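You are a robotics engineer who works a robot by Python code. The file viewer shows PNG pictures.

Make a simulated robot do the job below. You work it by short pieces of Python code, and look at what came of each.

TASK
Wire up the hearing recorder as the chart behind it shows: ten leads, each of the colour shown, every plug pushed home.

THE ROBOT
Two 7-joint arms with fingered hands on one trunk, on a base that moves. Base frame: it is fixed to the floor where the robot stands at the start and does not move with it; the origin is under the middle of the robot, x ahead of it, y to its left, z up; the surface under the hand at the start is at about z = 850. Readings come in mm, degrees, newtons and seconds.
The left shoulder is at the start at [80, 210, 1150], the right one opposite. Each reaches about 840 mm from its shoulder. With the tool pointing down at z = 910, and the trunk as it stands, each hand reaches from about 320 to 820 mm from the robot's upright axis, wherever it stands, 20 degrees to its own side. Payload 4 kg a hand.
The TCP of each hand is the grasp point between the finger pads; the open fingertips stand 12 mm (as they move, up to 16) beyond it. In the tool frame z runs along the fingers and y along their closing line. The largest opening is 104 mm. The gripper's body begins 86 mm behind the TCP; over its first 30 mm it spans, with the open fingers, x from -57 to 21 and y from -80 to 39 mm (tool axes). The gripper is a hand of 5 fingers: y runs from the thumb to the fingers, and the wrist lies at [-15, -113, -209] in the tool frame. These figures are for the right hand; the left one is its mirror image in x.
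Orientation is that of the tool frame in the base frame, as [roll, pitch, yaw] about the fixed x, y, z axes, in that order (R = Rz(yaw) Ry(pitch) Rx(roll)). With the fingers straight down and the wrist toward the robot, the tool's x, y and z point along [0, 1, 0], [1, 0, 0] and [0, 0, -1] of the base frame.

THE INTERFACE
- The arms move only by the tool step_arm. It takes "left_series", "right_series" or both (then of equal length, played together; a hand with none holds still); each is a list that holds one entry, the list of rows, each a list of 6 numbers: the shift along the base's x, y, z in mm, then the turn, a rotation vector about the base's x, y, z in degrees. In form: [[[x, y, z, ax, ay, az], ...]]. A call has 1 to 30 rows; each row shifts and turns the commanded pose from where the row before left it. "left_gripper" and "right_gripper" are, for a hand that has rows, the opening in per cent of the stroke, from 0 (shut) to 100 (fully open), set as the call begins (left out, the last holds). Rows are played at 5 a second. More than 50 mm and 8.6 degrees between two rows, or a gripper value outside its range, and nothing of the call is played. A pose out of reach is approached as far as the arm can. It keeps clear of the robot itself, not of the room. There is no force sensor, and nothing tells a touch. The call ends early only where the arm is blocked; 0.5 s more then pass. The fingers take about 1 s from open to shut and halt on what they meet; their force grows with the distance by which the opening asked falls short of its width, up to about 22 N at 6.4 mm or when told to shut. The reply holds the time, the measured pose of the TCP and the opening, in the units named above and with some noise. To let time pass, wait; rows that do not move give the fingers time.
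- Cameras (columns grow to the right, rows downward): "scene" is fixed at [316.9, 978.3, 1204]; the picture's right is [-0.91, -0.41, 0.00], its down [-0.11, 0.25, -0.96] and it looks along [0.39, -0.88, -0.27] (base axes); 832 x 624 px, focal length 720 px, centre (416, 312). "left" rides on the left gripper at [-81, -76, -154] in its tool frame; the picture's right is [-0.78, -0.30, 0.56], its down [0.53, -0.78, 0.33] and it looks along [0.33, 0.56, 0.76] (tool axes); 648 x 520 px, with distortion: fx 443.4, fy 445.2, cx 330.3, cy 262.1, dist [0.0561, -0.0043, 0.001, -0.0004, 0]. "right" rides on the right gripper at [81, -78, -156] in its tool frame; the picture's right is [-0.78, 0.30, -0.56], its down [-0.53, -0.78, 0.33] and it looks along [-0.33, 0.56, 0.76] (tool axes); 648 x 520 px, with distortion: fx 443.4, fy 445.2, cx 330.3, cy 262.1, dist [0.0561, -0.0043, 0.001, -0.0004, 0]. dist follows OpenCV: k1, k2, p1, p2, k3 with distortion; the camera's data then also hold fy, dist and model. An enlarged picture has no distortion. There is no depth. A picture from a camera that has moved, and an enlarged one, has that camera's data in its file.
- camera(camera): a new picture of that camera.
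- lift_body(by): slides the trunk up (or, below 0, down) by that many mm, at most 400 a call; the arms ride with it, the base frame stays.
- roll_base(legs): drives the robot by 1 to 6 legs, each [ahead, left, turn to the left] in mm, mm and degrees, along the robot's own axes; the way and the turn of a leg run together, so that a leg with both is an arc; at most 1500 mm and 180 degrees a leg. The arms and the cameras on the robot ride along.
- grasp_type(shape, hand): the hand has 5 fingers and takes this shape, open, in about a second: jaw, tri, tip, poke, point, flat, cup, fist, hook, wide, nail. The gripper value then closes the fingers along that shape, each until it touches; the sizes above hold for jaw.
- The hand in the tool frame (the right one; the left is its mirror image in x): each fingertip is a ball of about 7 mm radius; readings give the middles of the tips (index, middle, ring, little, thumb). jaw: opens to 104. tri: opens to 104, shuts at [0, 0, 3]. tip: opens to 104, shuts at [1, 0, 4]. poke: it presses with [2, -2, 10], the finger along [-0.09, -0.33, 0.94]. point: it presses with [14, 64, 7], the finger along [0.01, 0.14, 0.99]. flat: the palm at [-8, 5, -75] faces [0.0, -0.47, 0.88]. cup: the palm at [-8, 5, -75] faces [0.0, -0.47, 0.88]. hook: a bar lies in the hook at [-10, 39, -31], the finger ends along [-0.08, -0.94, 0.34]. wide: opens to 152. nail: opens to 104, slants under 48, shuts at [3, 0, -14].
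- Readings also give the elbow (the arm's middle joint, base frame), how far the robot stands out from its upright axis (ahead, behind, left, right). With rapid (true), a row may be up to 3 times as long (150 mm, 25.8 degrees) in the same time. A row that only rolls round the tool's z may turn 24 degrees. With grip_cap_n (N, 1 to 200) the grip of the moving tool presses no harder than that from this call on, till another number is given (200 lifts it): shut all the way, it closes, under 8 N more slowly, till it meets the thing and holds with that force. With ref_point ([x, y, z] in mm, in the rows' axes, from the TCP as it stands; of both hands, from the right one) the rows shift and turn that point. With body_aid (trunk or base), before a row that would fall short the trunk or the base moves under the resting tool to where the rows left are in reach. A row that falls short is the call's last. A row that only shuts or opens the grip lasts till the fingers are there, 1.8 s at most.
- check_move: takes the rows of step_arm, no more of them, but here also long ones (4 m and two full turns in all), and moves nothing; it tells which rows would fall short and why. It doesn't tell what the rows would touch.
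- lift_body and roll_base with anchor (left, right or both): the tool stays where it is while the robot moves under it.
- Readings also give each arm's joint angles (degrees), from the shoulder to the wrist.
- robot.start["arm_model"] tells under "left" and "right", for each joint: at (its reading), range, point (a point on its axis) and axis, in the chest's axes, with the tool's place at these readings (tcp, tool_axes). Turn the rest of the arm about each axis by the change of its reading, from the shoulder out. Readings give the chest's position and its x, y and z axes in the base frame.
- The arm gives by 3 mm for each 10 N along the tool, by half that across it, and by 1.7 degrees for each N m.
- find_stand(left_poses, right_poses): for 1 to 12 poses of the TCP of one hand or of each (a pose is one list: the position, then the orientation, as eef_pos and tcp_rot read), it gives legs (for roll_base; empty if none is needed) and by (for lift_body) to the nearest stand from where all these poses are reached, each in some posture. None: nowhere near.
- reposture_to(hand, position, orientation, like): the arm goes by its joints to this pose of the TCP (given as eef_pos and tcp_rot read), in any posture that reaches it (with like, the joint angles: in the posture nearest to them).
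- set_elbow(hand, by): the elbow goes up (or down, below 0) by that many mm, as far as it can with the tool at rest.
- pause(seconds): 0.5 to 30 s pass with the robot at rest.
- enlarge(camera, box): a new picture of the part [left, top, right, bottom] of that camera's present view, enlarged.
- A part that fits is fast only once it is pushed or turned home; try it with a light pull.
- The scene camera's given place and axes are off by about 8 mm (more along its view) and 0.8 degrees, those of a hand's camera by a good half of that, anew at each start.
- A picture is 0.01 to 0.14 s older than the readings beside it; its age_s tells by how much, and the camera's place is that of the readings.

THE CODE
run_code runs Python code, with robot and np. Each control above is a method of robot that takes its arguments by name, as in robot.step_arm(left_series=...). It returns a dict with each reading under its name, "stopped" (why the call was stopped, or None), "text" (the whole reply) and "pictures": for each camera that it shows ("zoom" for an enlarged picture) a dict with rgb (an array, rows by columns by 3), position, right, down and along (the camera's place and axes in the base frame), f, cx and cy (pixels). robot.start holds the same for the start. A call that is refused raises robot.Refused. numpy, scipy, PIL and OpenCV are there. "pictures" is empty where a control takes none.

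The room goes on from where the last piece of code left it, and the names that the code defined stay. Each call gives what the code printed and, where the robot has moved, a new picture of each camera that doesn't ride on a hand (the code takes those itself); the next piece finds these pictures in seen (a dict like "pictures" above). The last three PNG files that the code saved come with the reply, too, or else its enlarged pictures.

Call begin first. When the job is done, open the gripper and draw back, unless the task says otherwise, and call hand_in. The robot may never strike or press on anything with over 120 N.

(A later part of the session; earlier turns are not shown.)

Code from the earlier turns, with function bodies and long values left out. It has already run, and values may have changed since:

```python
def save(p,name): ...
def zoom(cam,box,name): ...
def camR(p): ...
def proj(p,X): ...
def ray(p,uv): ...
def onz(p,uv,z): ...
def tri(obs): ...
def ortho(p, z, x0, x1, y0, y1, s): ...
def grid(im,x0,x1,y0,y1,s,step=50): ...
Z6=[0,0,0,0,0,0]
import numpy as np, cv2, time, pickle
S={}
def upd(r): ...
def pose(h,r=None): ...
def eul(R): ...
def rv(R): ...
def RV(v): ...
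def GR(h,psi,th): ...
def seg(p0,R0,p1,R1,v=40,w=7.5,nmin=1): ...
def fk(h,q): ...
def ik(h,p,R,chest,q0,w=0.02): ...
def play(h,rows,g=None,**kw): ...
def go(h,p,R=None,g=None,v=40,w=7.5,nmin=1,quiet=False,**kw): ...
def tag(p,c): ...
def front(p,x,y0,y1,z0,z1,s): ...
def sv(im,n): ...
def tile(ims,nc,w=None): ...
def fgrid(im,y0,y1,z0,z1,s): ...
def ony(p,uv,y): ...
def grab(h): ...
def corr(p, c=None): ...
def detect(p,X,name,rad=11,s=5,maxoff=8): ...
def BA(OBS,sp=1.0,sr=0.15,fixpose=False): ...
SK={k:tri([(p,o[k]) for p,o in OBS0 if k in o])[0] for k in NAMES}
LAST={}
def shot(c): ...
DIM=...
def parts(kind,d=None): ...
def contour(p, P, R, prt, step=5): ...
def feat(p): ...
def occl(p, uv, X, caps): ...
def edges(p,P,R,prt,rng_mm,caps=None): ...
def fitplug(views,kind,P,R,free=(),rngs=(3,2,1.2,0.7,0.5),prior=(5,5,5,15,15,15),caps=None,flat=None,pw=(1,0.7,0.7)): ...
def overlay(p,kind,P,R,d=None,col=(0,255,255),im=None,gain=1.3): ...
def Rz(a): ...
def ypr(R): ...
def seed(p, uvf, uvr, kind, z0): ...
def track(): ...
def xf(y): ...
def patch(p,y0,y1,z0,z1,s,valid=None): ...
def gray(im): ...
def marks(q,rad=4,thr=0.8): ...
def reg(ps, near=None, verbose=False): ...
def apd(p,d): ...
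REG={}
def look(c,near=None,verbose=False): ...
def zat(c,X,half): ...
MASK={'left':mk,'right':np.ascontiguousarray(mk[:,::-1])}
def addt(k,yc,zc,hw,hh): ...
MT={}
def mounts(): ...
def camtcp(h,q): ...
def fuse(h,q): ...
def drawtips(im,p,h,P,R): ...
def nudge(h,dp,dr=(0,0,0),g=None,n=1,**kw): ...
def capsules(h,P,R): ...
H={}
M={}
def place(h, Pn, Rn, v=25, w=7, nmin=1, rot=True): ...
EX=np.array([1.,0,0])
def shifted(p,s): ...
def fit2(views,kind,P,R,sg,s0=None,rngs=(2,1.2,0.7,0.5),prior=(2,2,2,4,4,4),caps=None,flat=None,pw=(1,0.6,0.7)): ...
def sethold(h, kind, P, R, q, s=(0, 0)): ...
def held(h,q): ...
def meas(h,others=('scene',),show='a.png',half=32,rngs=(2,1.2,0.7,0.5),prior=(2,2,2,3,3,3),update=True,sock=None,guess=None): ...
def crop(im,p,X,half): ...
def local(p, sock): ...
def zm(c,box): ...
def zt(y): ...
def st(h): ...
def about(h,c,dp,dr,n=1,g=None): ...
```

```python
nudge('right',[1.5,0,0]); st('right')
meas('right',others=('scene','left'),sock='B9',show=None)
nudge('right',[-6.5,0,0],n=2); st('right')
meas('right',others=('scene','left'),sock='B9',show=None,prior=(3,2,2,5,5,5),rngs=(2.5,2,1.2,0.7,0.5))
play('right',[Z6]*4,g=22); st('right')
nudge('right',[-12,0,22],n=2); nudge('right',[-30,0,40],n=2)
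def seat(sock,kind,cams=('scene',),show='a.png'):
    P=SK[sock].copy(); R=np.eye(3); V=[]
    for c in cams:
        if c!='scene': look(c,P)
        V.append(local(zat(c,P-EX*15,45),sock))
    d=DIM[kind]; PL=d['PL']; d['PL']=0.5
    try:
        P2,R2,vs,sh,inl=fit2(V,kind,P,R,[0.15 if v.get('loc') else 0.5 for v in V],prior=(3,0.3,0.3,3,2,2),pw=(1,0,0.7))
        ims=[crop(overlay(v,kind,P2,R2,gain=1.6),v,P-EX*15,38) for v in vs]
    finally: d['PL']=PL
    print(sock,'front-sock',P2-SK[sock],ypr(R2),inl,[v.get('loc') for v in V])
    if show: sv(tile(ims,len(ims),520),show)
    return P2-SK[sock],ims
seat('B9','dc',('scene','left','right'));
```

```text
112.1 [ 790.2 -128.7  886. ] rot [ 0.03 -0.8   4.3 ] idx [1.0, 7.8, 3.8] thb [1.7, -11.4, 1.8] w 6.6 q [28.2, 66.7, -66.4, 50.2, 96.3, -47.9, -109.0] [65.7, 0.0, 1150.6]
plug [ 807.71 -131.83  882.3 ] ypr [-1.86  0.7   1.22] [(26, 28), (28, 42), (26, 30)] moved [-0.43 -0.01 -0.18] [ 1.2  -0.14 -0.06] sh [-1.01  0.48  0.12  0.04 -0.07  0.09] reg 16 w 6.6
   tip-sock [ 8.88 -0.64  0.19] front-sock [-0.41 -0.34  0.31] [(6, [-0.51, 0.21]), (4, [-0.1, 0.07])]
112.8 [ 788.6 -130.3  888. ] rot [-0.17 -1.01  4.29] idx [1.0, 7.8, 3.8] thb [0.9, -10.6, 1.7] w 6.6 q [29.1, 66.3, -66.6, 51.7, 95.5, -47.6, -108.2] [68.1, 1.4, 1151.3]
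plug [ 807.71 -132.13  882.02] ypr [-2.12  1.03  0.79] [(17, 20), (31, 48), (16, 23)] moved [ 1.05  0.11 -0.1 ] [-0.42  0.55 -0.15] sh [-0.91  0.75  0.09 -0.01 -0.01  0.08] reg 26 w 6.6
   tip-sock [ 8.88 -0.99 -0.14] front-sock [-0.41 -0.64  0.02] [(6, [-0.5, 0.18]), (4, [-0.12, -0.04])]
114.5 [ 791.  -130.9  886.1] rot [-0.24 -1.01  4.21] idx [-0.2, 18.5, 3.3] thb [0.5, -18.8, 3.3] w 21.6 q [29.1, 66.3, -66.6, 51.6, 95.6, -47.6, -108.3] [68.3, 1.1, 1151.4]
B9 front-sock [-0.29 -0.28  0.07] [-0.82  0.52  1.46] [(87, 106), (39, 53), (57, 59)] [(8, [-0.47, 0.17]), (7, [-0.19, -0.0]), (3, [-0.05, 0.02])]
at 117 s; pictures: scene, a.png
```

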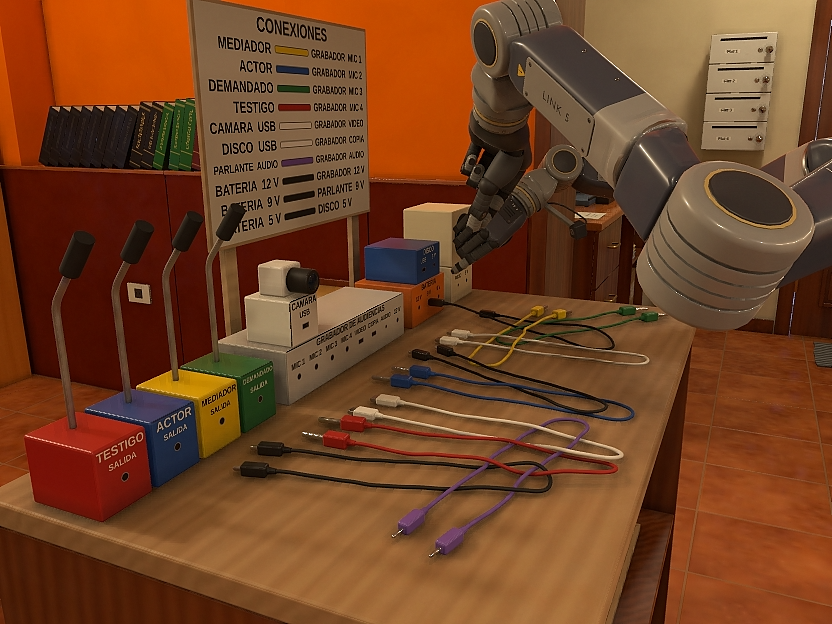

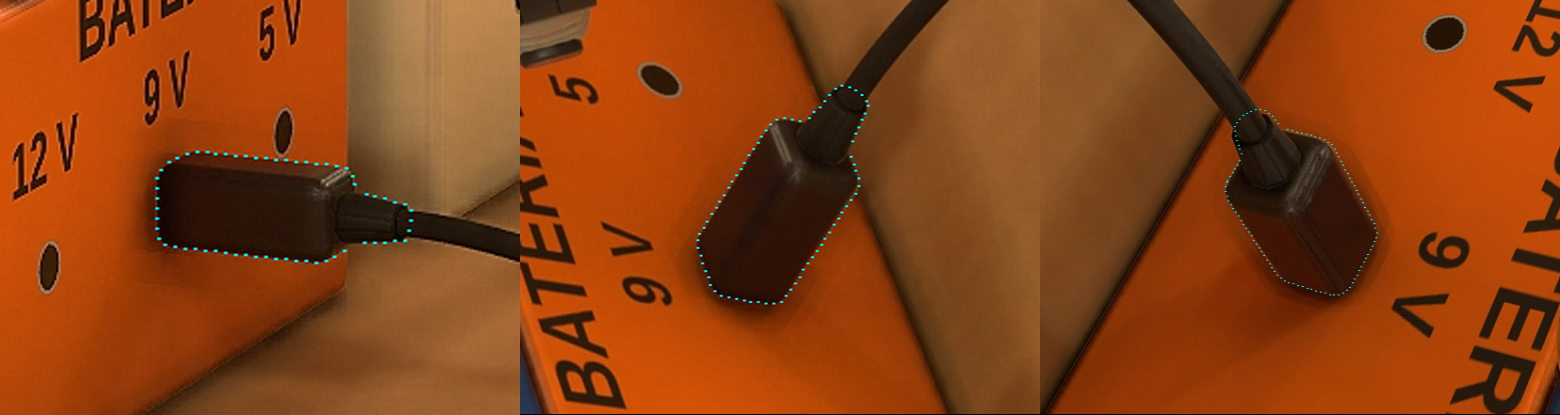

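```python
lib9=r'''
def base_to(y,x=65):
    bx,by,hd=S['robot x, y, heading']; c,s=np.cos(np.radians(hd)),np.sin(np.radians(hd)); dx,dy=x-bx,y-by
    r=upd(robot.roll_base(legs=[[float(c*dx+s*dy),float(-s*dx+c*dy),float(-hd)]]))
    print('base',S['robot x, y, heading'],r['stopped'])
def chk(h,way):
    p0,R0=pose(h); rows=[]
    for p,R in way: rows+=seg(p0,R0,p,R,v=150,w=30); p0,R0=np.array(p,float),R
    t=robot.check_move(**{h+'_series':[rows[:30]]})['text'].split('\n')[0]
    if 'every row' not in t: print('CHECK',t)
    return 'every row' in t
def path(h,way,v=35,w=7,g=None,force=False):
    if not chk(h,way) and not force: raise RuntimeError('not in reach')
    p0,R0=pose(h); rows=[]
    for p,R in way: rows+=seg(p0,R0,p,R,v=v,w=w); p0,R0=np.array(p,float),R
    r=play(h,rows,g); p1,R1=pose(h)
    print(h,'at',p1,'err',p1-p0,rv(R1@R0.T),'elbow',S[h+'_elbow'],'q',np.round(S[h+'_joint angles']))
    if r['stopped']: raise RuntimeError('stopped')
    return r
def locate(kind,P,R,cams,show='a.png',flat=True,half=40,rngs=(4,3,2,1.2,0.7,0.5),prior=(6,6,3,4,4,15)):
    c=P+R[:,0]*(DIM[kind]['PL']-37)/2; V=[]
    for k in cams:
        if k!='scene': look(k,P)
        V.append(zat(k,c,half))
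    sg=[0.3 if k=='scene' else (0.5 if REG[k][1]>=4 else 1.2) for k in cams]
    P,R,vs,sh,inl=fit2(V,kind,P,R,sg,rngs=rngs,prior=prior,flat=zt(P[1]) if flat else None,pw=(1,0.5,0.7))
    print('plug',P,ypr(R),inl,'sh',sh.ravel(),'above table',round(P[2]-DIM[kind]['H']/2-zt(P[1]),2))
    if show: sv(tile([crop(overlay(v,kind,P,R),v,c,half+6) for v in vs],len(V),480),show)
    return P,R
LAT={'right':2.3,'left':0.0}
def grasp_pose(h,kind,P,R,th=45,back=17):
    psi=ypr(R)[0]; G=GR(h,psi,th); pin=P-R[:,0]*back
    T=pin-G[:,2]*3.4+G[:,1]*LAT[h]; T[2]=max(T[2],zt(T[1])+8.6)
    return T,G
def opening(kind,extra=12): return (DIM[kind]['W']+extra)/1.04
def descend(h,kind,P,R,th=45,back=17,extra=12,show='a.png',cams=('scene',)):
    T,G=grasp_pose(h,kind,P,R,th,back)
    path(h,[(T+[0,0,20],G)],v=20,g=opening(kind,extra))
    q=look(h,P); Pt,Rt=fuse(h,q)
    nudge(h,T-Pt,rv(G@Rt.T),n=3)
    q=look(h,P); Pt,Rt=fuse(h,q); e=Pt-T; print('at grasp err',e,rv(Rt@G.T),REG[h][1])
    if np.linalg.norm(e[:2])>1.5 or e[2]>1.5: nudge(h,-e); q=look(h,P); Pt,Rt=fuse(h,q); print('  again',Pt-T)
    if show:
        V=[zat(c,P-R[:,0]*14,35) for c in (h,)+tuple(cams)]
        sv(tile([crop(drawtips(overlay(v,kind,P,R),v,h,Pt,Rt),v,P-R[:,0]*14,42) for v in V],len(V),480),show)
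    M.update(P=P,R=R,Pt=Pt,Rt=Rt,q=q); sethold(h,kind,P,R,q)
def grip(h,lift=25,others=('scene',),show='b.png'):
    play(h,[Z6]*5,g=0); w=S[h+'_gripper_width']
    nudge(h,[0,0,lift],n=max(3,int(lift/10)))
    meas(h,others=others,show=show,prior=(3,3,3,6,6,6),rngs=(3,2,1.2,0.7,0.5))
    print('in tcp',M['Rt'].T@(M['P']-M['Pt']),'w at closing',w)
def topmap(ps,B=(350,830,-400,620,1.4),name='m.png',z=855):
    acc=0; ws=0
    for p in ps:
        im=ortho(p,z,*B).astype(float); q=dict(p); 
        mk=MASK.get(p['cam'],np.ones(p['rgb'].shape[:2],'uint8')) if p['rgb'].shape[:2]==(520,648) and 'dist' in p else np.ones(p['rgb'].shape[:2],'uint8')
        q['rgb']=np.repeat(mk[...,None]*255,3,2); ok=ortho(q,z,*B)[...,0]>250
        xs=np.arange(B[1],B[0],-1/B[4]); ys=np.arange(B[3],B[2],-1/B[4]); Y,X=np.meshgrid(ys,xs); o=p['position']
        d=np.sqrt((X-o[0])**2+(Y-o[1])**2+(z-o[2])**2); w=ok*((o[2]-z)/d/d*400)**30
        acc=acc+im*w[...,None]; ws=ws+w
    im=np.clip(acc/np.maximum(ws,1e-300)[...,None]*1.25,0,255).astype('uint8')
    sv(grid(im,*B),name); return im
'''
open('lib9.py','w').write(lib9); exec(lib9)
path('right',[([600,-330,1010],GR('right',-100,35))])
path('left',[([560,380,1130],GR('left',20,25))])
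base_to(130)
look('scene')
P,R=locate('jack',np.array([597,-238,858.5]),Rz(-104),('right','scene'))
```

```text
right at [ 598.2 -329.9 1010. ] err [-1.8  0.1  0. ] [ 0.07 -0.18 -0.19] elbow [338.0, -424.0, 1069.5] q [  45.   76.  -68.   99.   25. -110.   27.]
left at [ 559.4  378.6 1128.8] err [-0.6 -1.4 -1.2] [0.17 0.06 0.28] elbow [224.4, 500.4, 1129.8] q [ 72.  88. -48.  82. 103. -92. -64.]
base [69.1, 130.6, -0.3] None
plug [ 594.52 -234.28  858.94] [-106.57    4.07    0.03] [(144, 144), (67, 100)] sh [-0.64  0.53 -0.19 -0.27] above table 0.22
at 124 s; pictures: scene, a.png
```

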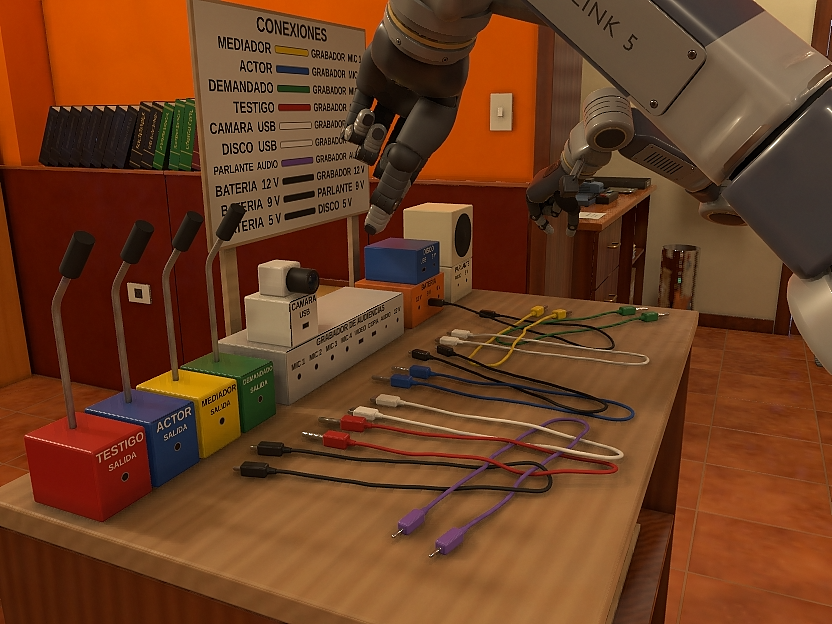

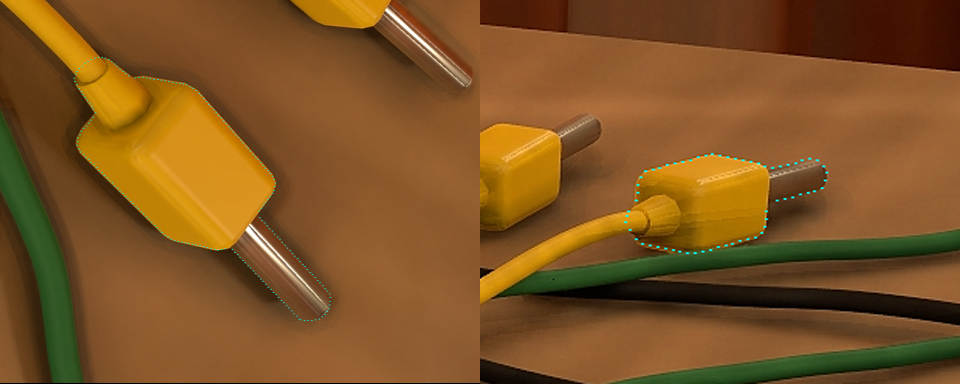

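```python
T,G=grasp_pose('right','jack',P,R); path('right',[(T+[0,0,60],G)],g=opening('jack',10))
descend('right','jack',P,R,extra=10)
```

```text
right at [ 602.7 -219.3  920.8] err [ 0.45 -2.92 -1.75] [-0.02  0.3  -0.31] elbow [339.0, -282.5, 1037.4] q [  42.   68.  -83.   91.   12. -107.   35.]
right at [ 600.8 -216.1  883.7] err [-1.45  0.28  1.15] [-0.08 -0.27  0.15] elbow [329.7, -276.9, 1019.3] q [  42.   64.  -87.   89.    8. -103.   38.]
at grasp err [ 0.57 -0.34  2.  ] [ 0.16 -0.15 -0.39] 6
  again [-0.61  0.34 -0.51]
at 129 s; pictures: scene, a.png
```

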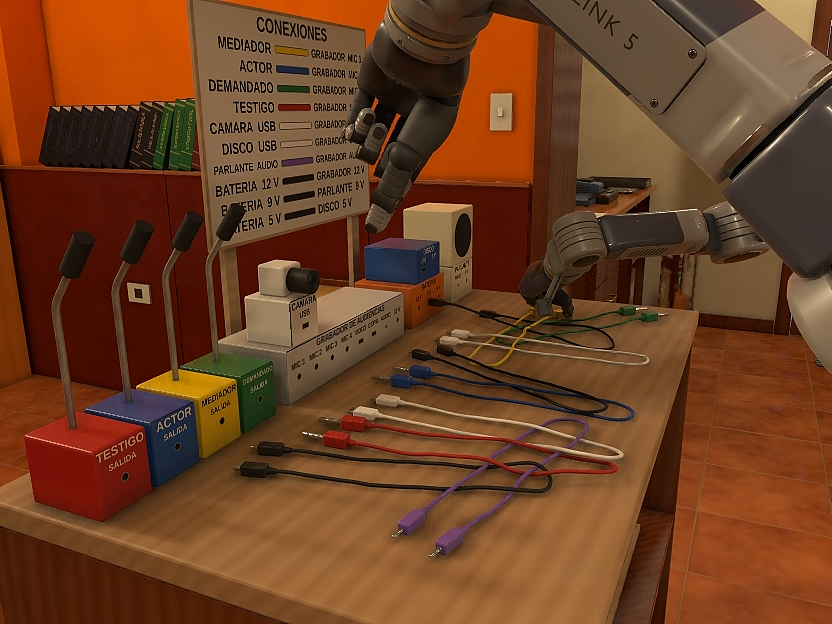

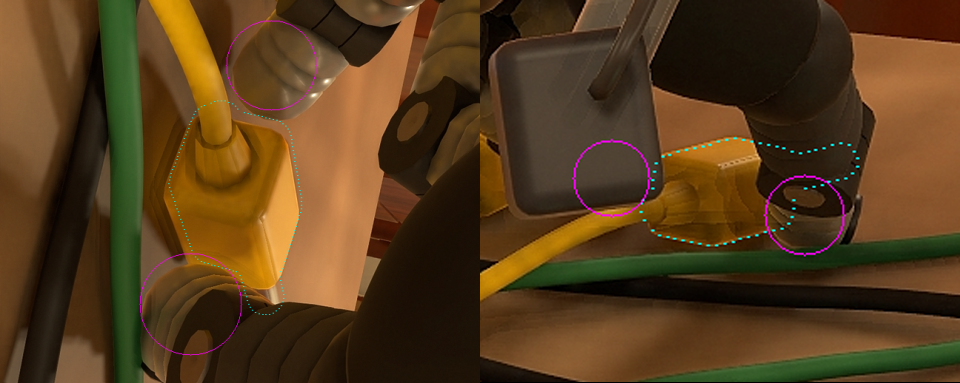

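```python
grip('right',others=())
path('right',[([600,-190,1000],GR('right',-95,45)),([600,-130,1130],GR('right',-70,55))],v=25)
z=zat('scene',[600,-60,930],260); sv(z['rgb'],'a.png')
```

```text
plug [ 596.84 -232.97  883.02] ypr [-104.6     3.1    -2.45] [(40, 40)] moved [0.74 1.8  0.32] [-0.25  2.64  2.17] sh [-0.03 -0.03] reg 6 w 7.9
in tcp [-10.38  -1.18  14.41] w at closing 7.9
right at [ 599.1 -130.6 1130. ] err [-0.9 -0.6  0. ] [ 0.11 -0.02  0.18] elbow [365.3, -285.4, 1149.3] q [  40.   90.  -66.  110.   31. -108.    6.]
at 135 s; pictures: scene, b.png, a.png
```

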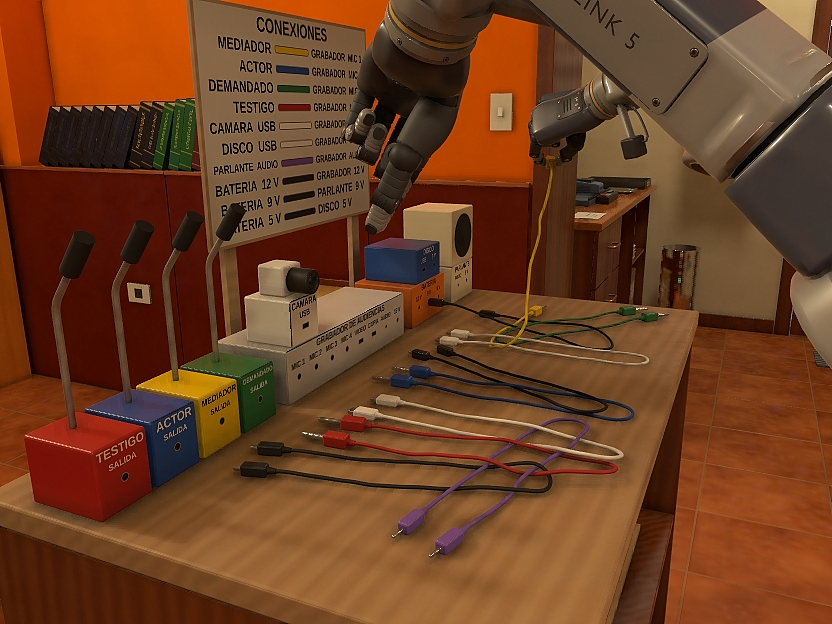

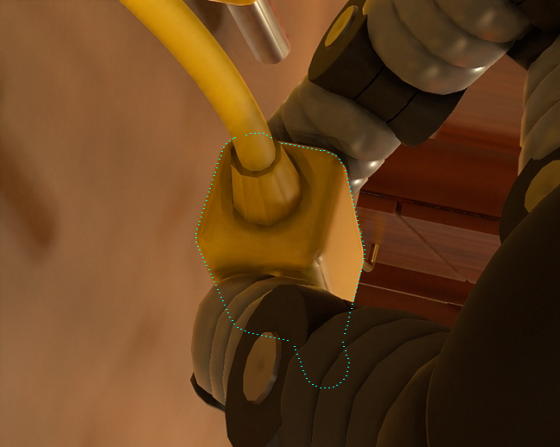

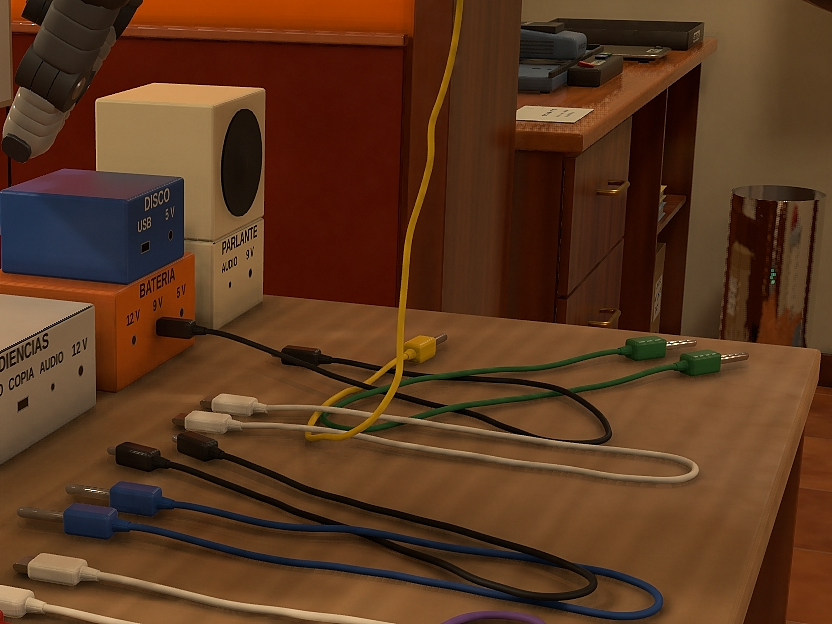

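```python
lib10=r'''
def watch(sock,dy=300,z=1110,x=600):
    path('left',[([x,SK[sock][1]+dy,z],GR('left',0,25))])
def tcp_for(h,Pn,Rn):
    # tool pose that brings the held plug to Pn,Rn
    p=MT[h][0]+MT[h][1]@(H[h]['p']-np.r_[H[h]['s'],0]); Rl=MT[h][1]@H[h]['R']
    Rt=Rn@Rl.T; return np.asarray(Pn)-Rt@p,Rt
def align(h,sock,others,yaw=0,gaps=(9,2),tol=0.6,show='a.png'):
    PL=DIM[H[h]['kind']]['PL']; Rn=Rz(yaw)
    meas(h,others,sock=sock,show=None,prior=(3,3,3,6,6,6),rngs=(3,2,1.2,0.7,0.5))
    for i in range(5):
        g=gaps[0] if (i==0 and (np.linalg.norm((M['tip']-SK[sock])[1:])>3 or np.linalg.norm(rv(Rn@M['R'].T))>5)) else gaps[1]
        big=np.linalg.norm(rv(Rn@M['R'].T))>1.5
        if big: place(h,SK[sock]-EX*g-Rn[:,0]*PL,Rn)
        else: place(h,M['P']+(SK[sock]-EX*g-M['tip']),Rn,rot=False)
        meas(h,others,sock=sock,show=show); e=M['tip']-SK[sock]
        if g==gaps[1] and np.linalg.norm(e[1:])<tol and abs(e[0]+g)<1.5 and np.linalg.norm(rv(Rn@M['R'].T)[1:])<2: break
    return e
def push(h,sock,dx,others,show='a.png',yaw=0,gain=0.6,n=None):
    # advance by dx, steering the plug's axis onto the socket's
    P,R=M['P'],M['R']; a=R[:,0]; mouth=P+a*(SK[sock][0]-P[0])/a[0]
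    e=SK[sock]-mouth; e[0]=0; dr=np.clip(rv(Rz(yaw)@R.T)*gain,-3,3)
    x0=P[0]; about(h,mouth,np.clip(e,-1.5,1.5)*0.8+EX*dx,dr,n=n or max(2,int(abs(dx)/2.5)))
    Pg=P+EX*min(dx*0.7,SK[sock][0]-P[0])
    meas(h,others,sock=sock,show=show,prior=(3,2,2,5,5,5),rngs=(2.5,2,1.2,0.7,0.5))
    adv=M['P'][0]-x0; M['def']=max(0,M.get('def',0)+dx-adv); print('   advanced %.1f of %.1f, deficit %.1f'%(adv,dx,M['def']))
    return adv
def release(h,unload=None):
    kind=H[h]['kind']; u=M.get('def',0) if unload is None else unload
    nudge(h,[-max(0,u-1),0,0],n=2); M['def']=0
    play(h,[Z6]*4,g=opening(kind,9))
    nudge(h,[-10,0,20],n=2); nudge(h,[-35,0,40],n=2)
'''
open('lib10.py','w').write(lib10); exec(lib10)
watch('MIC1')
T,G=tcp_for('right',SK['MIC1']-EX*(29.5+12),np.eye(3)); print(T,rv(G@GR('right',0,45).T))
path('right',[([610,60,1080],GR('right',-35,50)),([640,220,980],G),(T+[-40,0,25],G),(T,G)],v=25)
meas('right',('scene','left'),sock='MIC1',prior=(3,3,3,6,6,6),rngs=(3,2,1.2,0.7,0.5),half=40)
```

```text
left at [ 598.8  573.9 1112. ] err [-1.2  -1.06  2.  ] [-0.09  0.1   0.06] elbow [279.6, 611.1, 1150.0] q [  62.   91.  -48.   48.  106. -106. -101.]
[748.87 277.21 883.04] [ 2.27 -2.86 -2.4 ]
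right at [750.1 281.  883.4] err [1.23 3.79 0.36] [0.43 0.02 0.28] elbow [429.0, -85.6, 1051.3] q [ -3.  71. -80.  50.  54. -26. -41.]
plug [768.96 279.3  879.54] ypr [-0.35  0.14  1.18] [(37, 37), (68, 87), (40, 58)] moved [ 0.88 -0.05 -0.24] [ 0.82  0.01 -0.62] sh [-0.01 -0.12 -0.1  -0.09  0.11 -0.04] reg 11 w 7.1
   tip-sock [-9.3   4.15 -1.79] front-sock [-38.8    4.33  -1.72] [(5, [-0.36, 0.14]), (3, [-0.16, -0.03])]
at 142 s; pictures: scene, a.png
```

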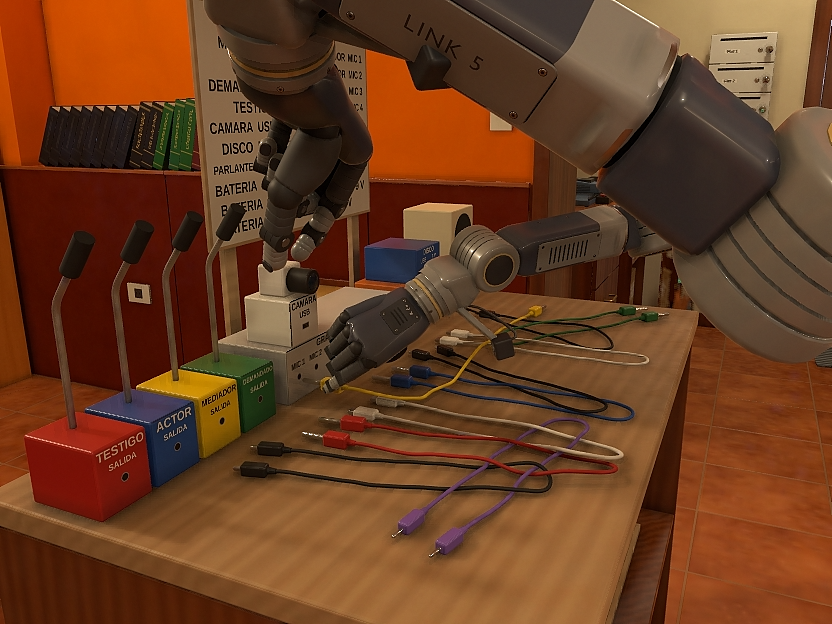

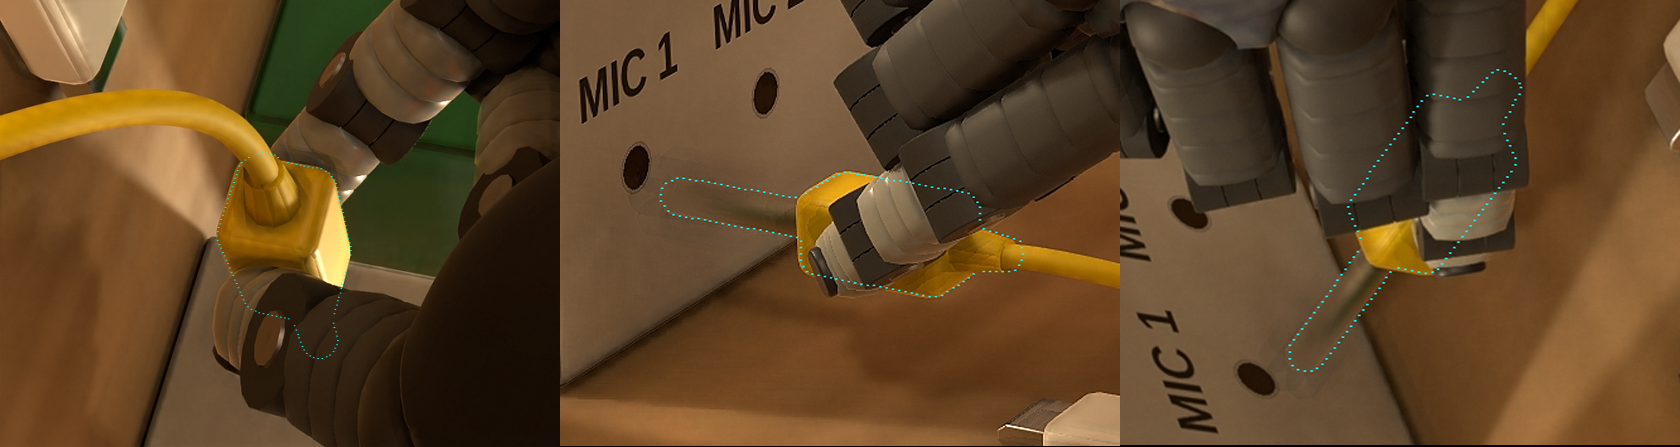

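```python
OT=('scene','left')
align('right','MIC1',OT,show=None)
M['def']=0
push('right','MIC1',8,OT,show=None)
push('right','MIC1',8,OT)
```

```text
plug [769.16 279.18 879.43] ypr [-0.22  0.17  1.18] [(43, 43), (64, 87), (36, 58)] moved [ 0.2  -0.12 -0.11] [0.   0.03 0.13] sh [ 0.08 -0.38 -0.16 -0.11  0.14 -0.09] reg 11 w 7.1
   tip-sock [-9.1   4.11 -1.92] front-sock [-38.6    4.22  -1.83] [(4, [-0.21, 0.11]), (3, [-0.17, -0.03])]
plug [768.19 274.6  880.52] ypr [-0.17 -0.01  1.47] [(38, 38), (63, 85), (47, 69)] moved [0.3  0.25 0.17] [ 0.25 -0.22  0.09] sh [-0.15 -0.35 -0.07 -0.12  0.12 -0.  ] reg 12 w 7.1
   tip-sock [-10.07  -0.45  -0.74] front-sock [-39.57  -0.36  -0.75] [(5, [-0.35, 0.14]), (5, [-0.14, -0.05])]
plug [777.1  273.85 882.43] ypr [-0.29  0.02  1.48] [(37, 37), (73, 94), (45, 52)] moved [ 0.07  0.06 -0.17] [ 0.08  0.04 -0.04] sh [-0.1  -0.5  -0.12 -0.04  0.07 -0.08] reg 12 w 7.2
   tip-sock [-1.16 -1.26  1.15] front-sock [-30.66  -1.11   1.16] [(4, [-0.38, 0.13]), (2, [-0.27, 0.06])]
plug [775.95 275.47 880.17] ypr [-0.5  -0.15 -0.55] [(34, 35), (78, 100), (44, 51)] moved [ 0.03 -0.33 -0.27] [-0.38 -0.08 -0.29] sh [ 0.23 -0.74 -0.09  0.01  0.02 -0.09] reg 13 w 7.7
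   tip-sock [-2.31  0.25 -1.02] front-sock [-31.81   0.51  -1.09] [(4, [-0.32, 0.08]), (2, [-0.19, -0.04])]
plug [776.16 274.93 880.43] ypr [-0.53 -0.12 -0.31] [(40, 40), (69, 88), (39, 49)] moved [ 0.03 -0.19  0.03] [ 0.2   0.04 -0.02] sh [ 0.26 -0.96 -0.08 -0.02  0.03 -0.06] reg 13 w 7.7
   tip-sock [-2.1  -0.3  -0.77] front-sock [-31.6   -0.03  -0.83] [(4, [-0.33, 0.08]), (2, [-0.22, -0.06])]
plug [776.27 274.15 881.36] ypr [-0.58 -0.1   0.03] [(38, 38), (71, 94), (38, 45)] moved [ 0.28 -0.01 -0.09] [0.32 0.08 0.01] sh [ 0.27 -1.11 -0.07 -0.03  0.04 -0.04] reg 12 w 7.7
   tip-sock [-1.99 -1.11  0.14] front-sock [-31.49  -0.81   0.09] [(4, [-0.32, 0.09]), (2, [-0.25, -0.04])]
plug [784.54 275.08 880.81] ypr [-1.01 -0.3  -0.09] [(36, 36), (50, 77), (30, 39)] moved [-0.21 -0.24  0.24] [-0.05 -0.3  -0.94] sh [ 0.04 -0.99  0.06 -0.08  0.05  0.11] reg 12 w 7.7
   tip-sock [ 6.28 -0.4  -0.3 ] front-sock [-23.22   0.12  -0.45] [(1, [-0.36, 0.17]), (1, [-0.14, -0.06])]
   advanced 8.3 of 8.0, deficit 0.0
plug [789.1  275.3  880.89] ypr [-2.22 -0.03  1.34] [(33, 33), (57, 72), (29, 41)] moved [-0.62 -0.52 -0.82] [ 1.51 -0.02 -1.85] sh [ 0.3  -0.96 -0.02 -0.07  0.08  0.02] reg 12 w 7.8
   tip-sock [10.81 -0.81 -0.36] front-sock [-18.66   0.34  -0.37] [(1, [-0.35, 0.17]), (1, [-0.16, -0.08])]
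   advanced 4.6 of 8.0, deficit 3.4
at 147 s; pictures: scene, a.png
```

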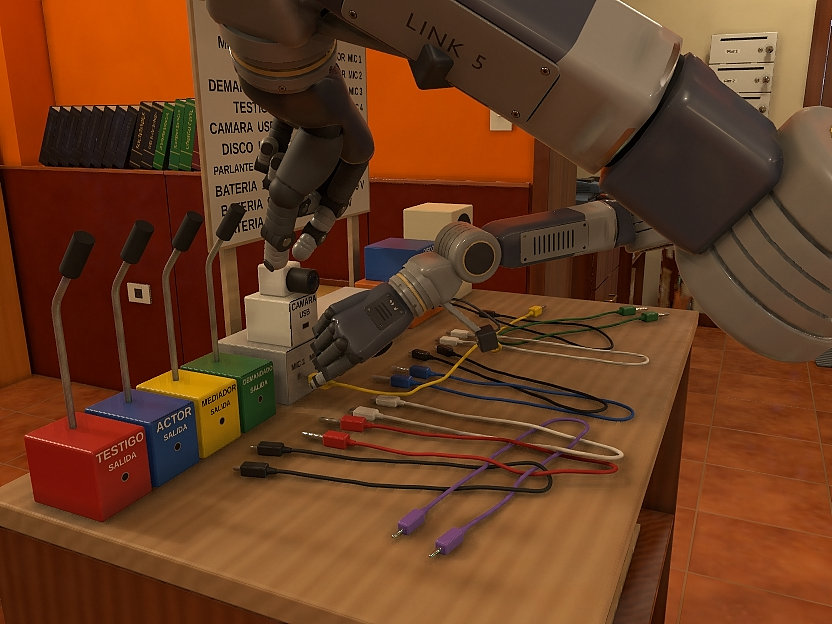

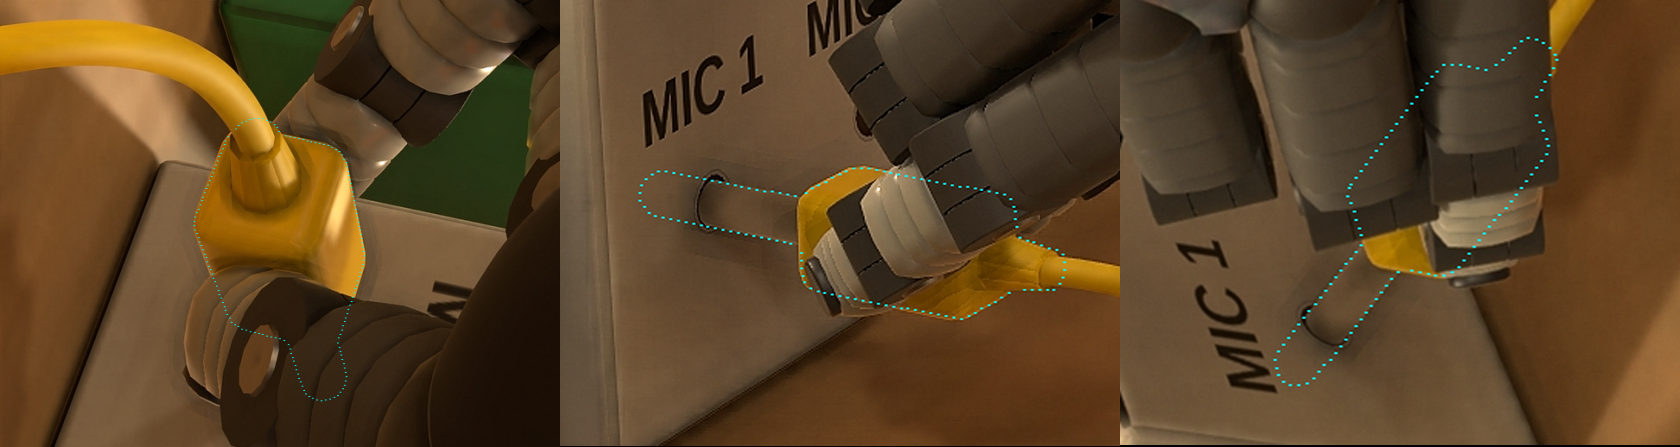

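```python
def drive(h,sock,others,maxdef=9.5,step=7,show='a.png'):
    for i in range(12):
        gap=SK[sock][0]-M['P'][0]
        dx=float(np.clip(gap+max(1.5,4.5-M['def']),2.0,step))
        if M['def']>maxdef: print('deficit too large, gap',gap); return False
        adv=push(h,sock,dx,others,show=show); gap=SK[sock][0]-M['P'][0]
        if gap<0.9 and adv<0.35 and M['def']>4.5: return True
        if gap>DIM[H[h]['kind']]['PL']-1.5 and M['def']>3: print('pin not entering'); return False
    return False
print(drive('right','MIC1',OT))
```

```text
plug [795.81 274.01 880.73] ypr [-2.71  0.96  0.3 ] [(30, 33), (62, 71), (23, 34)] moved [ 0.11 -1.11 -0.23] [-0.34  0.86 -1.91] sh [ 0.07 -1.13  0.02 -0.05  0.26  0.22] reg 12 w 7.7
   tip-sock [17.51 -2.35 -1.04] front-sock [-11.95  -0.95  -0.54] [(1, [-0.36, 0.17]), None]
   advanced 6.7 of 7.0, deficit 3.7
plug [798.82 274.75 881.06] ypr [-0.25 -0.24  3.53] [(34, 35), (34, 40), (15, 20)] moved [-1.71 -0.22 -0.05] [ 3.35 -0.99  0.52] sh [ 0.49 -0.52  0.07 -0.02  0.03  0.08] reg 2 w 8.1
   tip-sock [20.56 -0.34 -0.08] front-sock [-8.94 -0.21 -0.21] [(1, [-0.34, 0.17]), (1, [-0.13, -0.18])]
   advanced 3.0 of 7.0, deficit 7.7
plug [807.98 274.63 880.69] ypr [-0.87  0.37  1.07] [(36, 38), (36, 41), (9, 10)] moved [ 0.94 -0.31 -0.48] [-0.51  0.63 -0.72] sh [ 0.55 -0.84 -0.24 -0.17  0.14 -0.15] reg 13 w 8.1
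   tip-sock [29.72 -0.78 -0.77] front-sock [ 0.22 -0.33 -0.58] [None, None]
   advanced 9.2 of 7.0, deficit 5.6
plug [808.17 274.35 880.62] ypr [-0.71  0.55  0.28] [(37, 37), (31, 38), (6, 9)] moved [-0.21 -0.31  0.03] [0.06 0.34 0.  ] sh [ 0.72 -1.09 -0.21 -0.18  0.18 -0.15] reg 13 w 8.1
   tip-sock [29.91 -0.98 -0.93] front-sock [ 0.41 -0.61 -0.65] [None, None]
   advanced 0.2 of 2.0, deficit 7.4
True
at 150 s; pictures: scene, a.png
```

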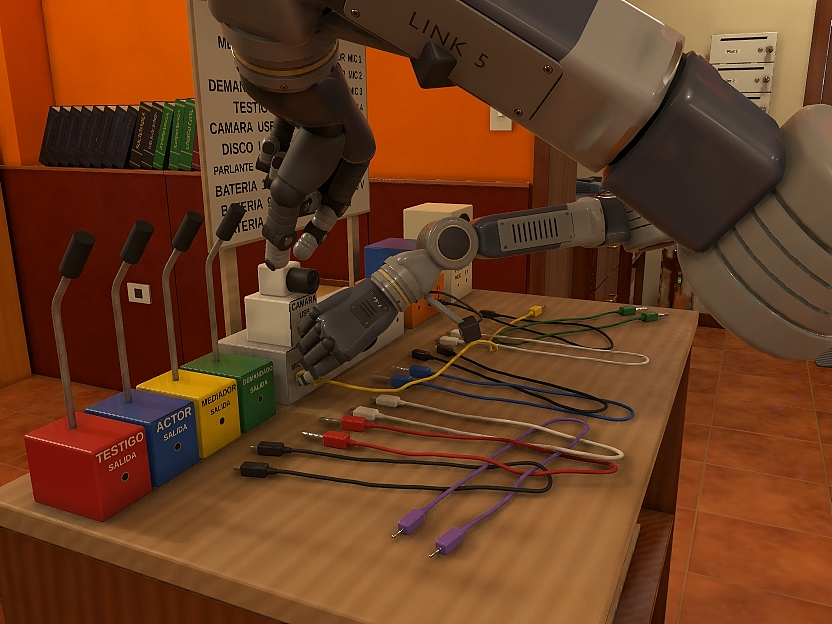

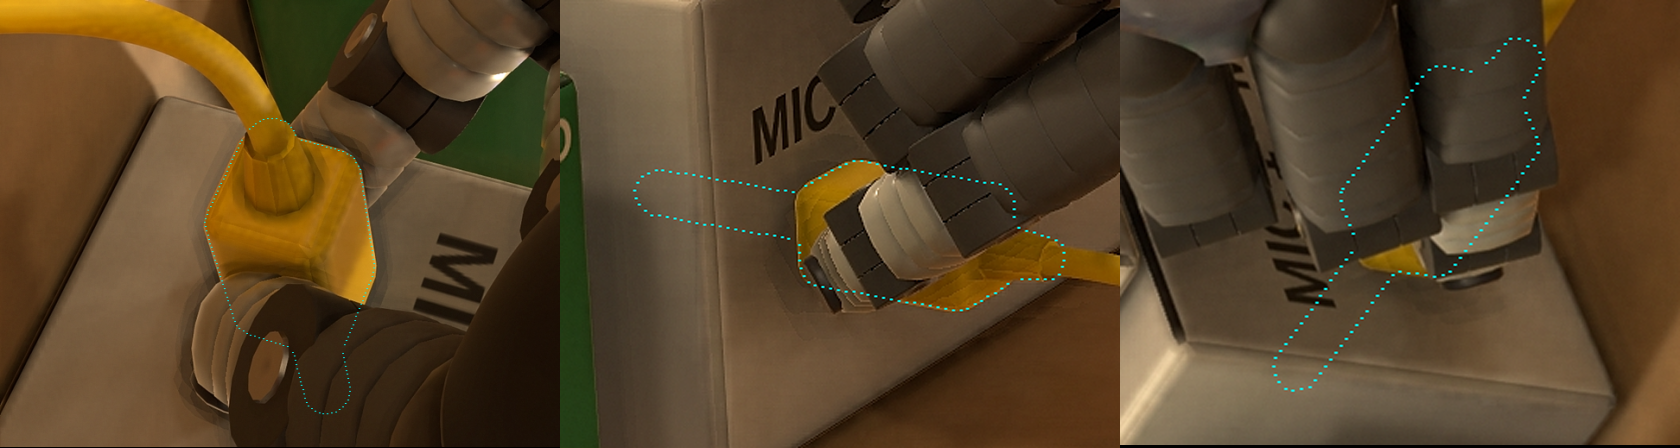

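```python
_edges0=edges
def edges(p,P,R,prt,rng_mm,caps=None):
    res,sc=_edges0(p,P,R,prt,rng_mm,caps)
    a,b,f,pt,n,w=res[1]
    if len(a):
        X=(prt[1][a]*(1-f[:,None])+prt[1][b]*f[:,None])@R.T+P; ok=X[:,0]<xf(X[:,1])-1
        res[1]=(a[ok],b[ok],f[ok],pt[ok],n[ok],w[ok])
    return res,sc
_local0=local
def local(p,sock):
    q=_local0(p,sock)
    if q.get('loc') is None and p['cam']=='scene':
        d=(SK[sock]-p['position'])@np.asarray(p['along']); q=shifted(p,np.array([-0.36,0.15])*d/850*p['f']/d); q['loc']=(0,'default')
    return q
release('right')
seat('MIC1','jack',('scene','left'));
pl=LAST['left']
path('right',[([620,60,1080],GR('right',-50,25))])
pr=look('right'); topmap([pl,pr,corr(LAST['scene'])][:2]);
```

```text
MIC1 front-sock [-0.08 -0.73 -0.14] [-2.02  0.88 -2.34] [(109, 112), (64, 72)] [(3, [-0.35, 0.14]), (2, [-0.1, -0.09])]
right at [ 620.3   61.4 1079.2] err [ 0.3  1.4 -0.8] [ 0.19 -0.08 -0.32] elbow [410.9, -224.2, 1159.7] q [ 25.  94. -67.  94.  59. -88.  16.]
at 157 s; pictures: scene, a.png, m.png
```

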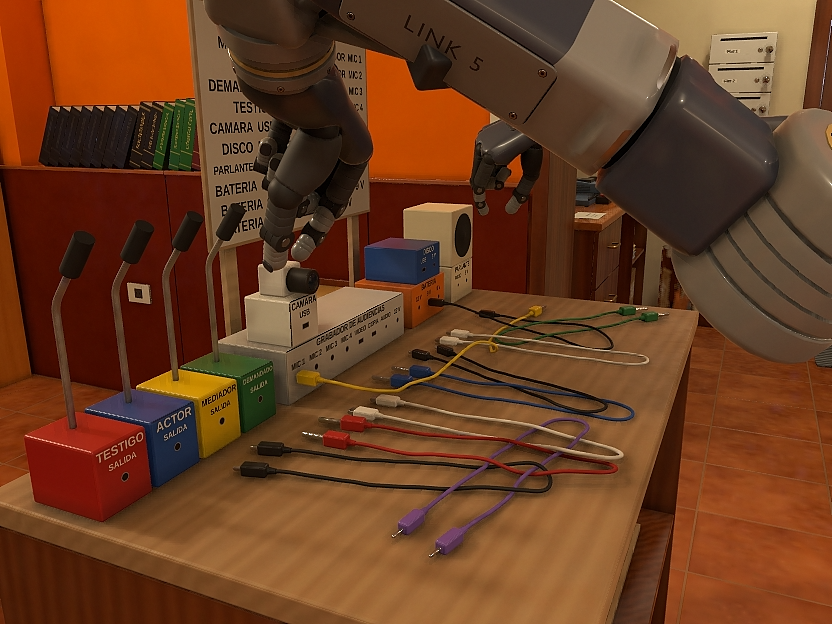

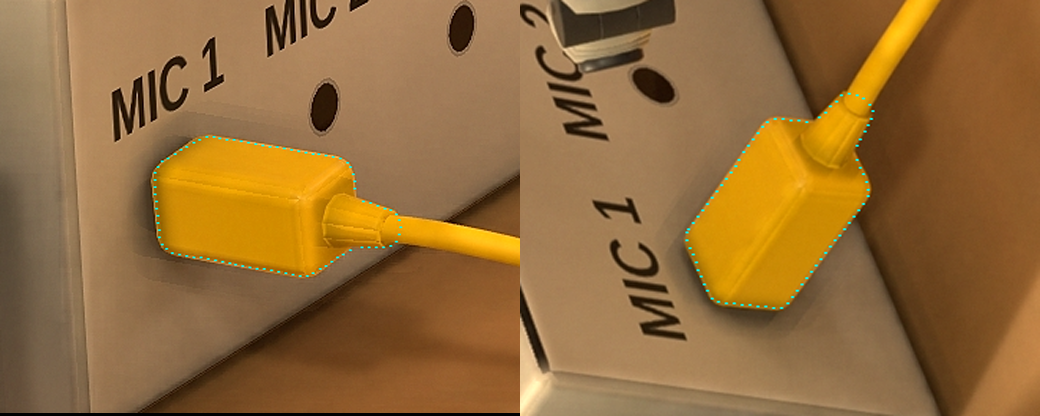

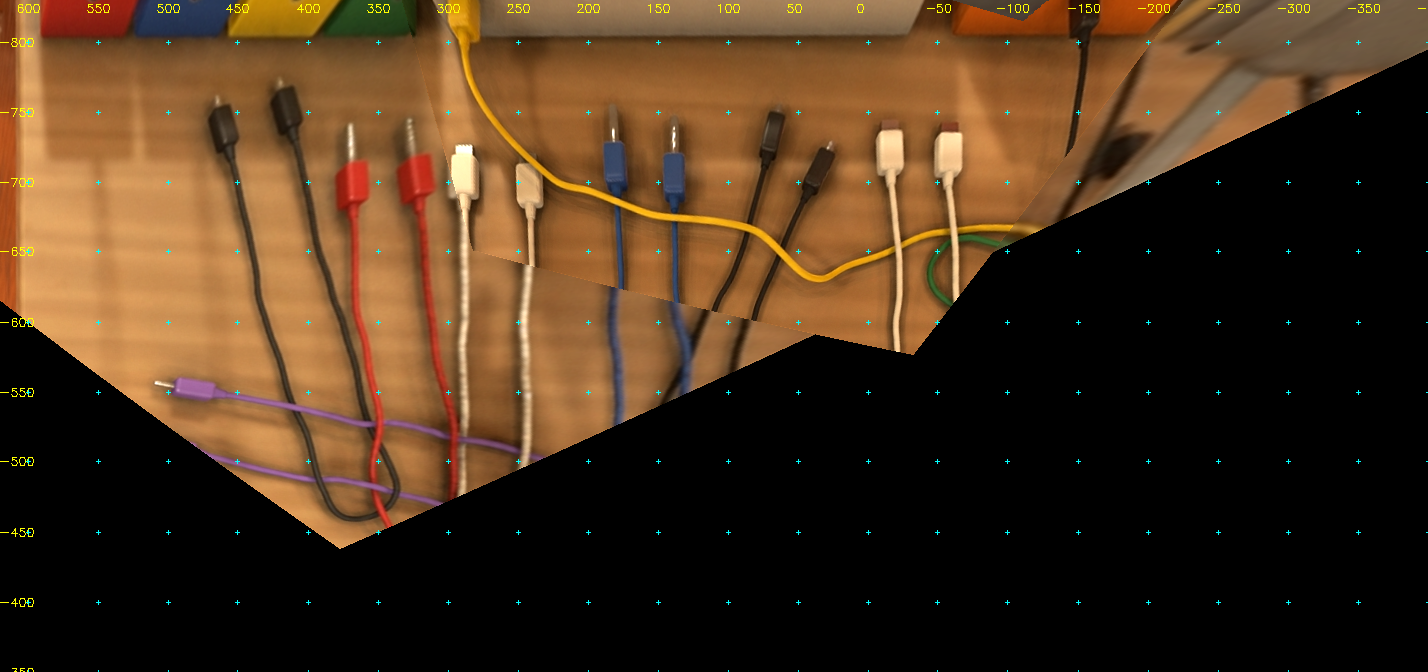

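```python
path('left',[([580,430,1130],GR('left',10,25))])
path('right',[([650,-100,1040],GR('right',-90,35))])
base_to(-20,-40)
look('scene'); pr=look('right')
P,R=locate('jack',np.array([637.5,-243.2,858.7]),Rz(-98),('right','scene'))
topmap([pr,look('left')]);
```

```text
left at [ 582.5  432.2 1128.4] err [ 2.5  2.2 -1.6] [ 0.11 -0.08 -0.06] elbow [274.8, 611.5, 1125.1] q [ 62.  88. -48.  82. 104. -93. -63.]
right at [ 649.9 -100.3 1041. ] err [-0.1 -0.3  1. ] [-0.1  -0.08  0.36] elbow [391.8, -254.3, 1169.9] q [  31.   94.  -80.   88.   43. -100.   36.]
base [-42.4, -20.7, 0.2] None
plug [ 641.07 -241.97  858.57] [-99.3    0.07   1.47] [(175, 179), (53, 77)] sh [-0.73  0.58 -0.23 -0.12] above table -0.16
at 163 s; pictures: scene, a.png, m.png
```

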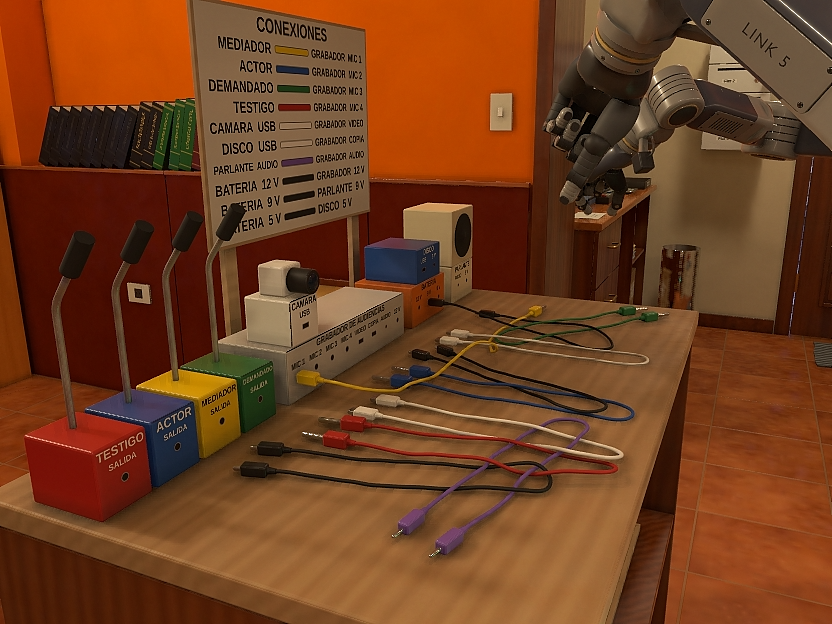

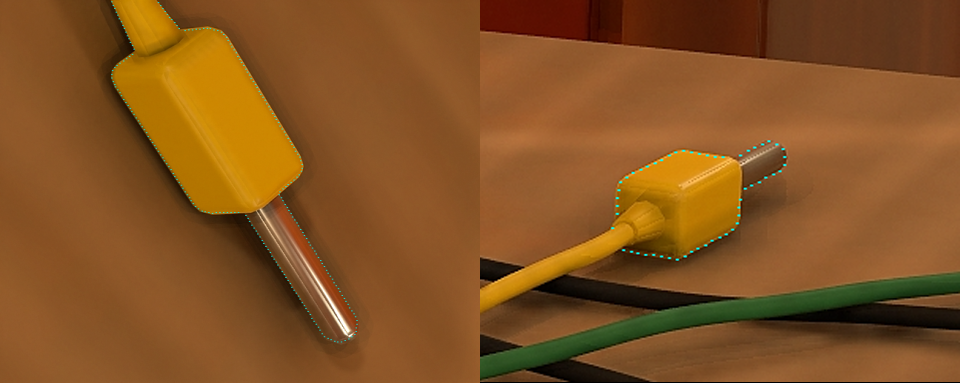

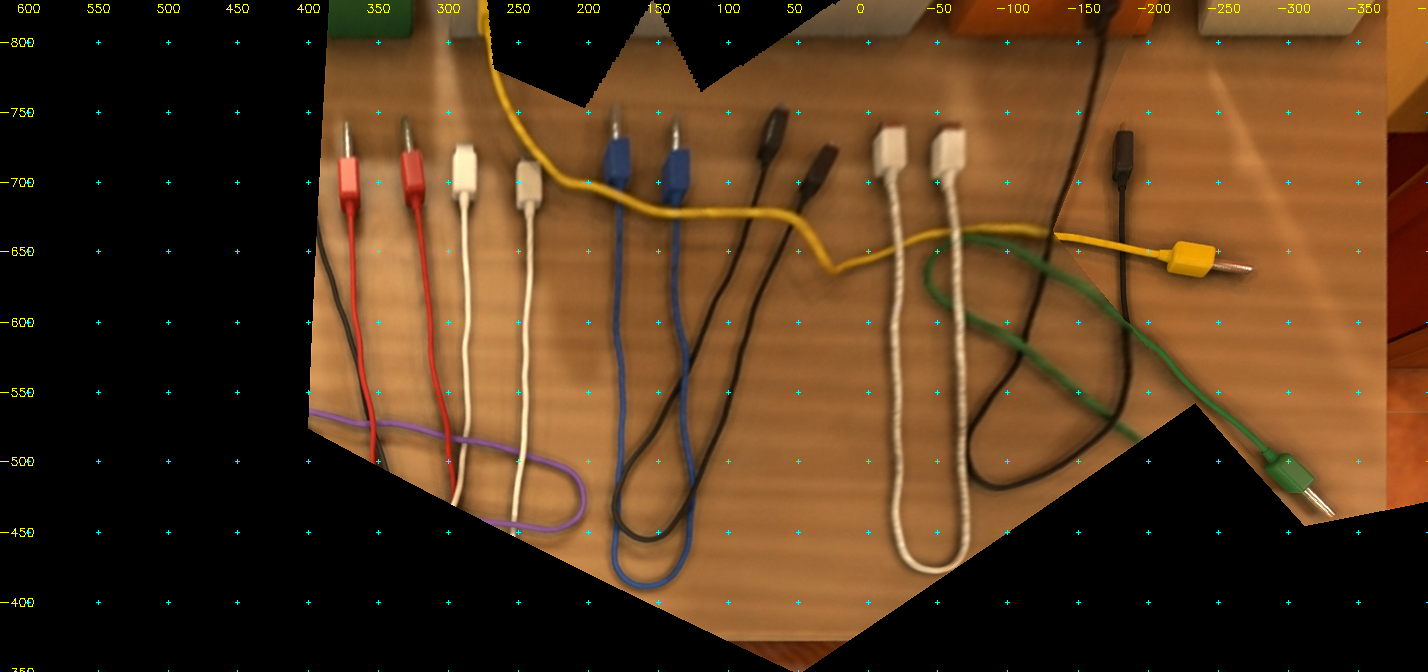

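```python
T,G=grasp_pose('right','jack',P,R); path('right',[(T+[0,0,60],G)],g=opening('jack',12))
descend('right','jack',P,R,show=None)
grip('right',others=(),show=None)
assert S['right_gripper_width']>5
way=[([620,-225,930],GR('right',-105,45)),([540,-195,940],GR('right',-105,45))]
path('right',way,v=15)
z=zat('scene',[560,-60,870],230); sv(z['rgb'],'a.png')
```

```text
right at [ 646.3 -222.   920.2] err [-0.18  1.2  -0.8 ] [ 0.09 -0.09 -0.13] elbow [332.8, -269.3, 1115.6] q [  4.  83. -93.  42.  32. -87.  38.]
right at [ 649.9 -224.5  880.3] err [ 3.42 -1.3  -0.7 ] [ 0.09 -0.09 -0.13] elbow [336.2, -264.3, 1099.1] q [  2.  79. -94.  38.  30. -83.  40.]
at grasp err [-2.21  1.76  1.43] [-0.41  0.12  0.52] 4
  again [ 0.08 -0.16 -0.62]
plug [ 641.69 -239.68  885.37] ypr [-99.43  -5.7   -1.93] [(51, 52)] moved [0.65 2.9  2.22] [-5.12  4.36 -0.19] sh [ 0.   -0.05] reg 6 w 11.7
in tcp [-11.63  -2.65  11.38] w at closing 13.1
right at [ 536.6 -194.   940.8] err [-3.4  1.   0.8] [ 0.08 -0.09 -0.03] elbow [330.1, -301.8, 1116.5] q [  10.   83.  -91.   70.   32. -111.   51.]
at 172 s; pictures: scene, a.png
```

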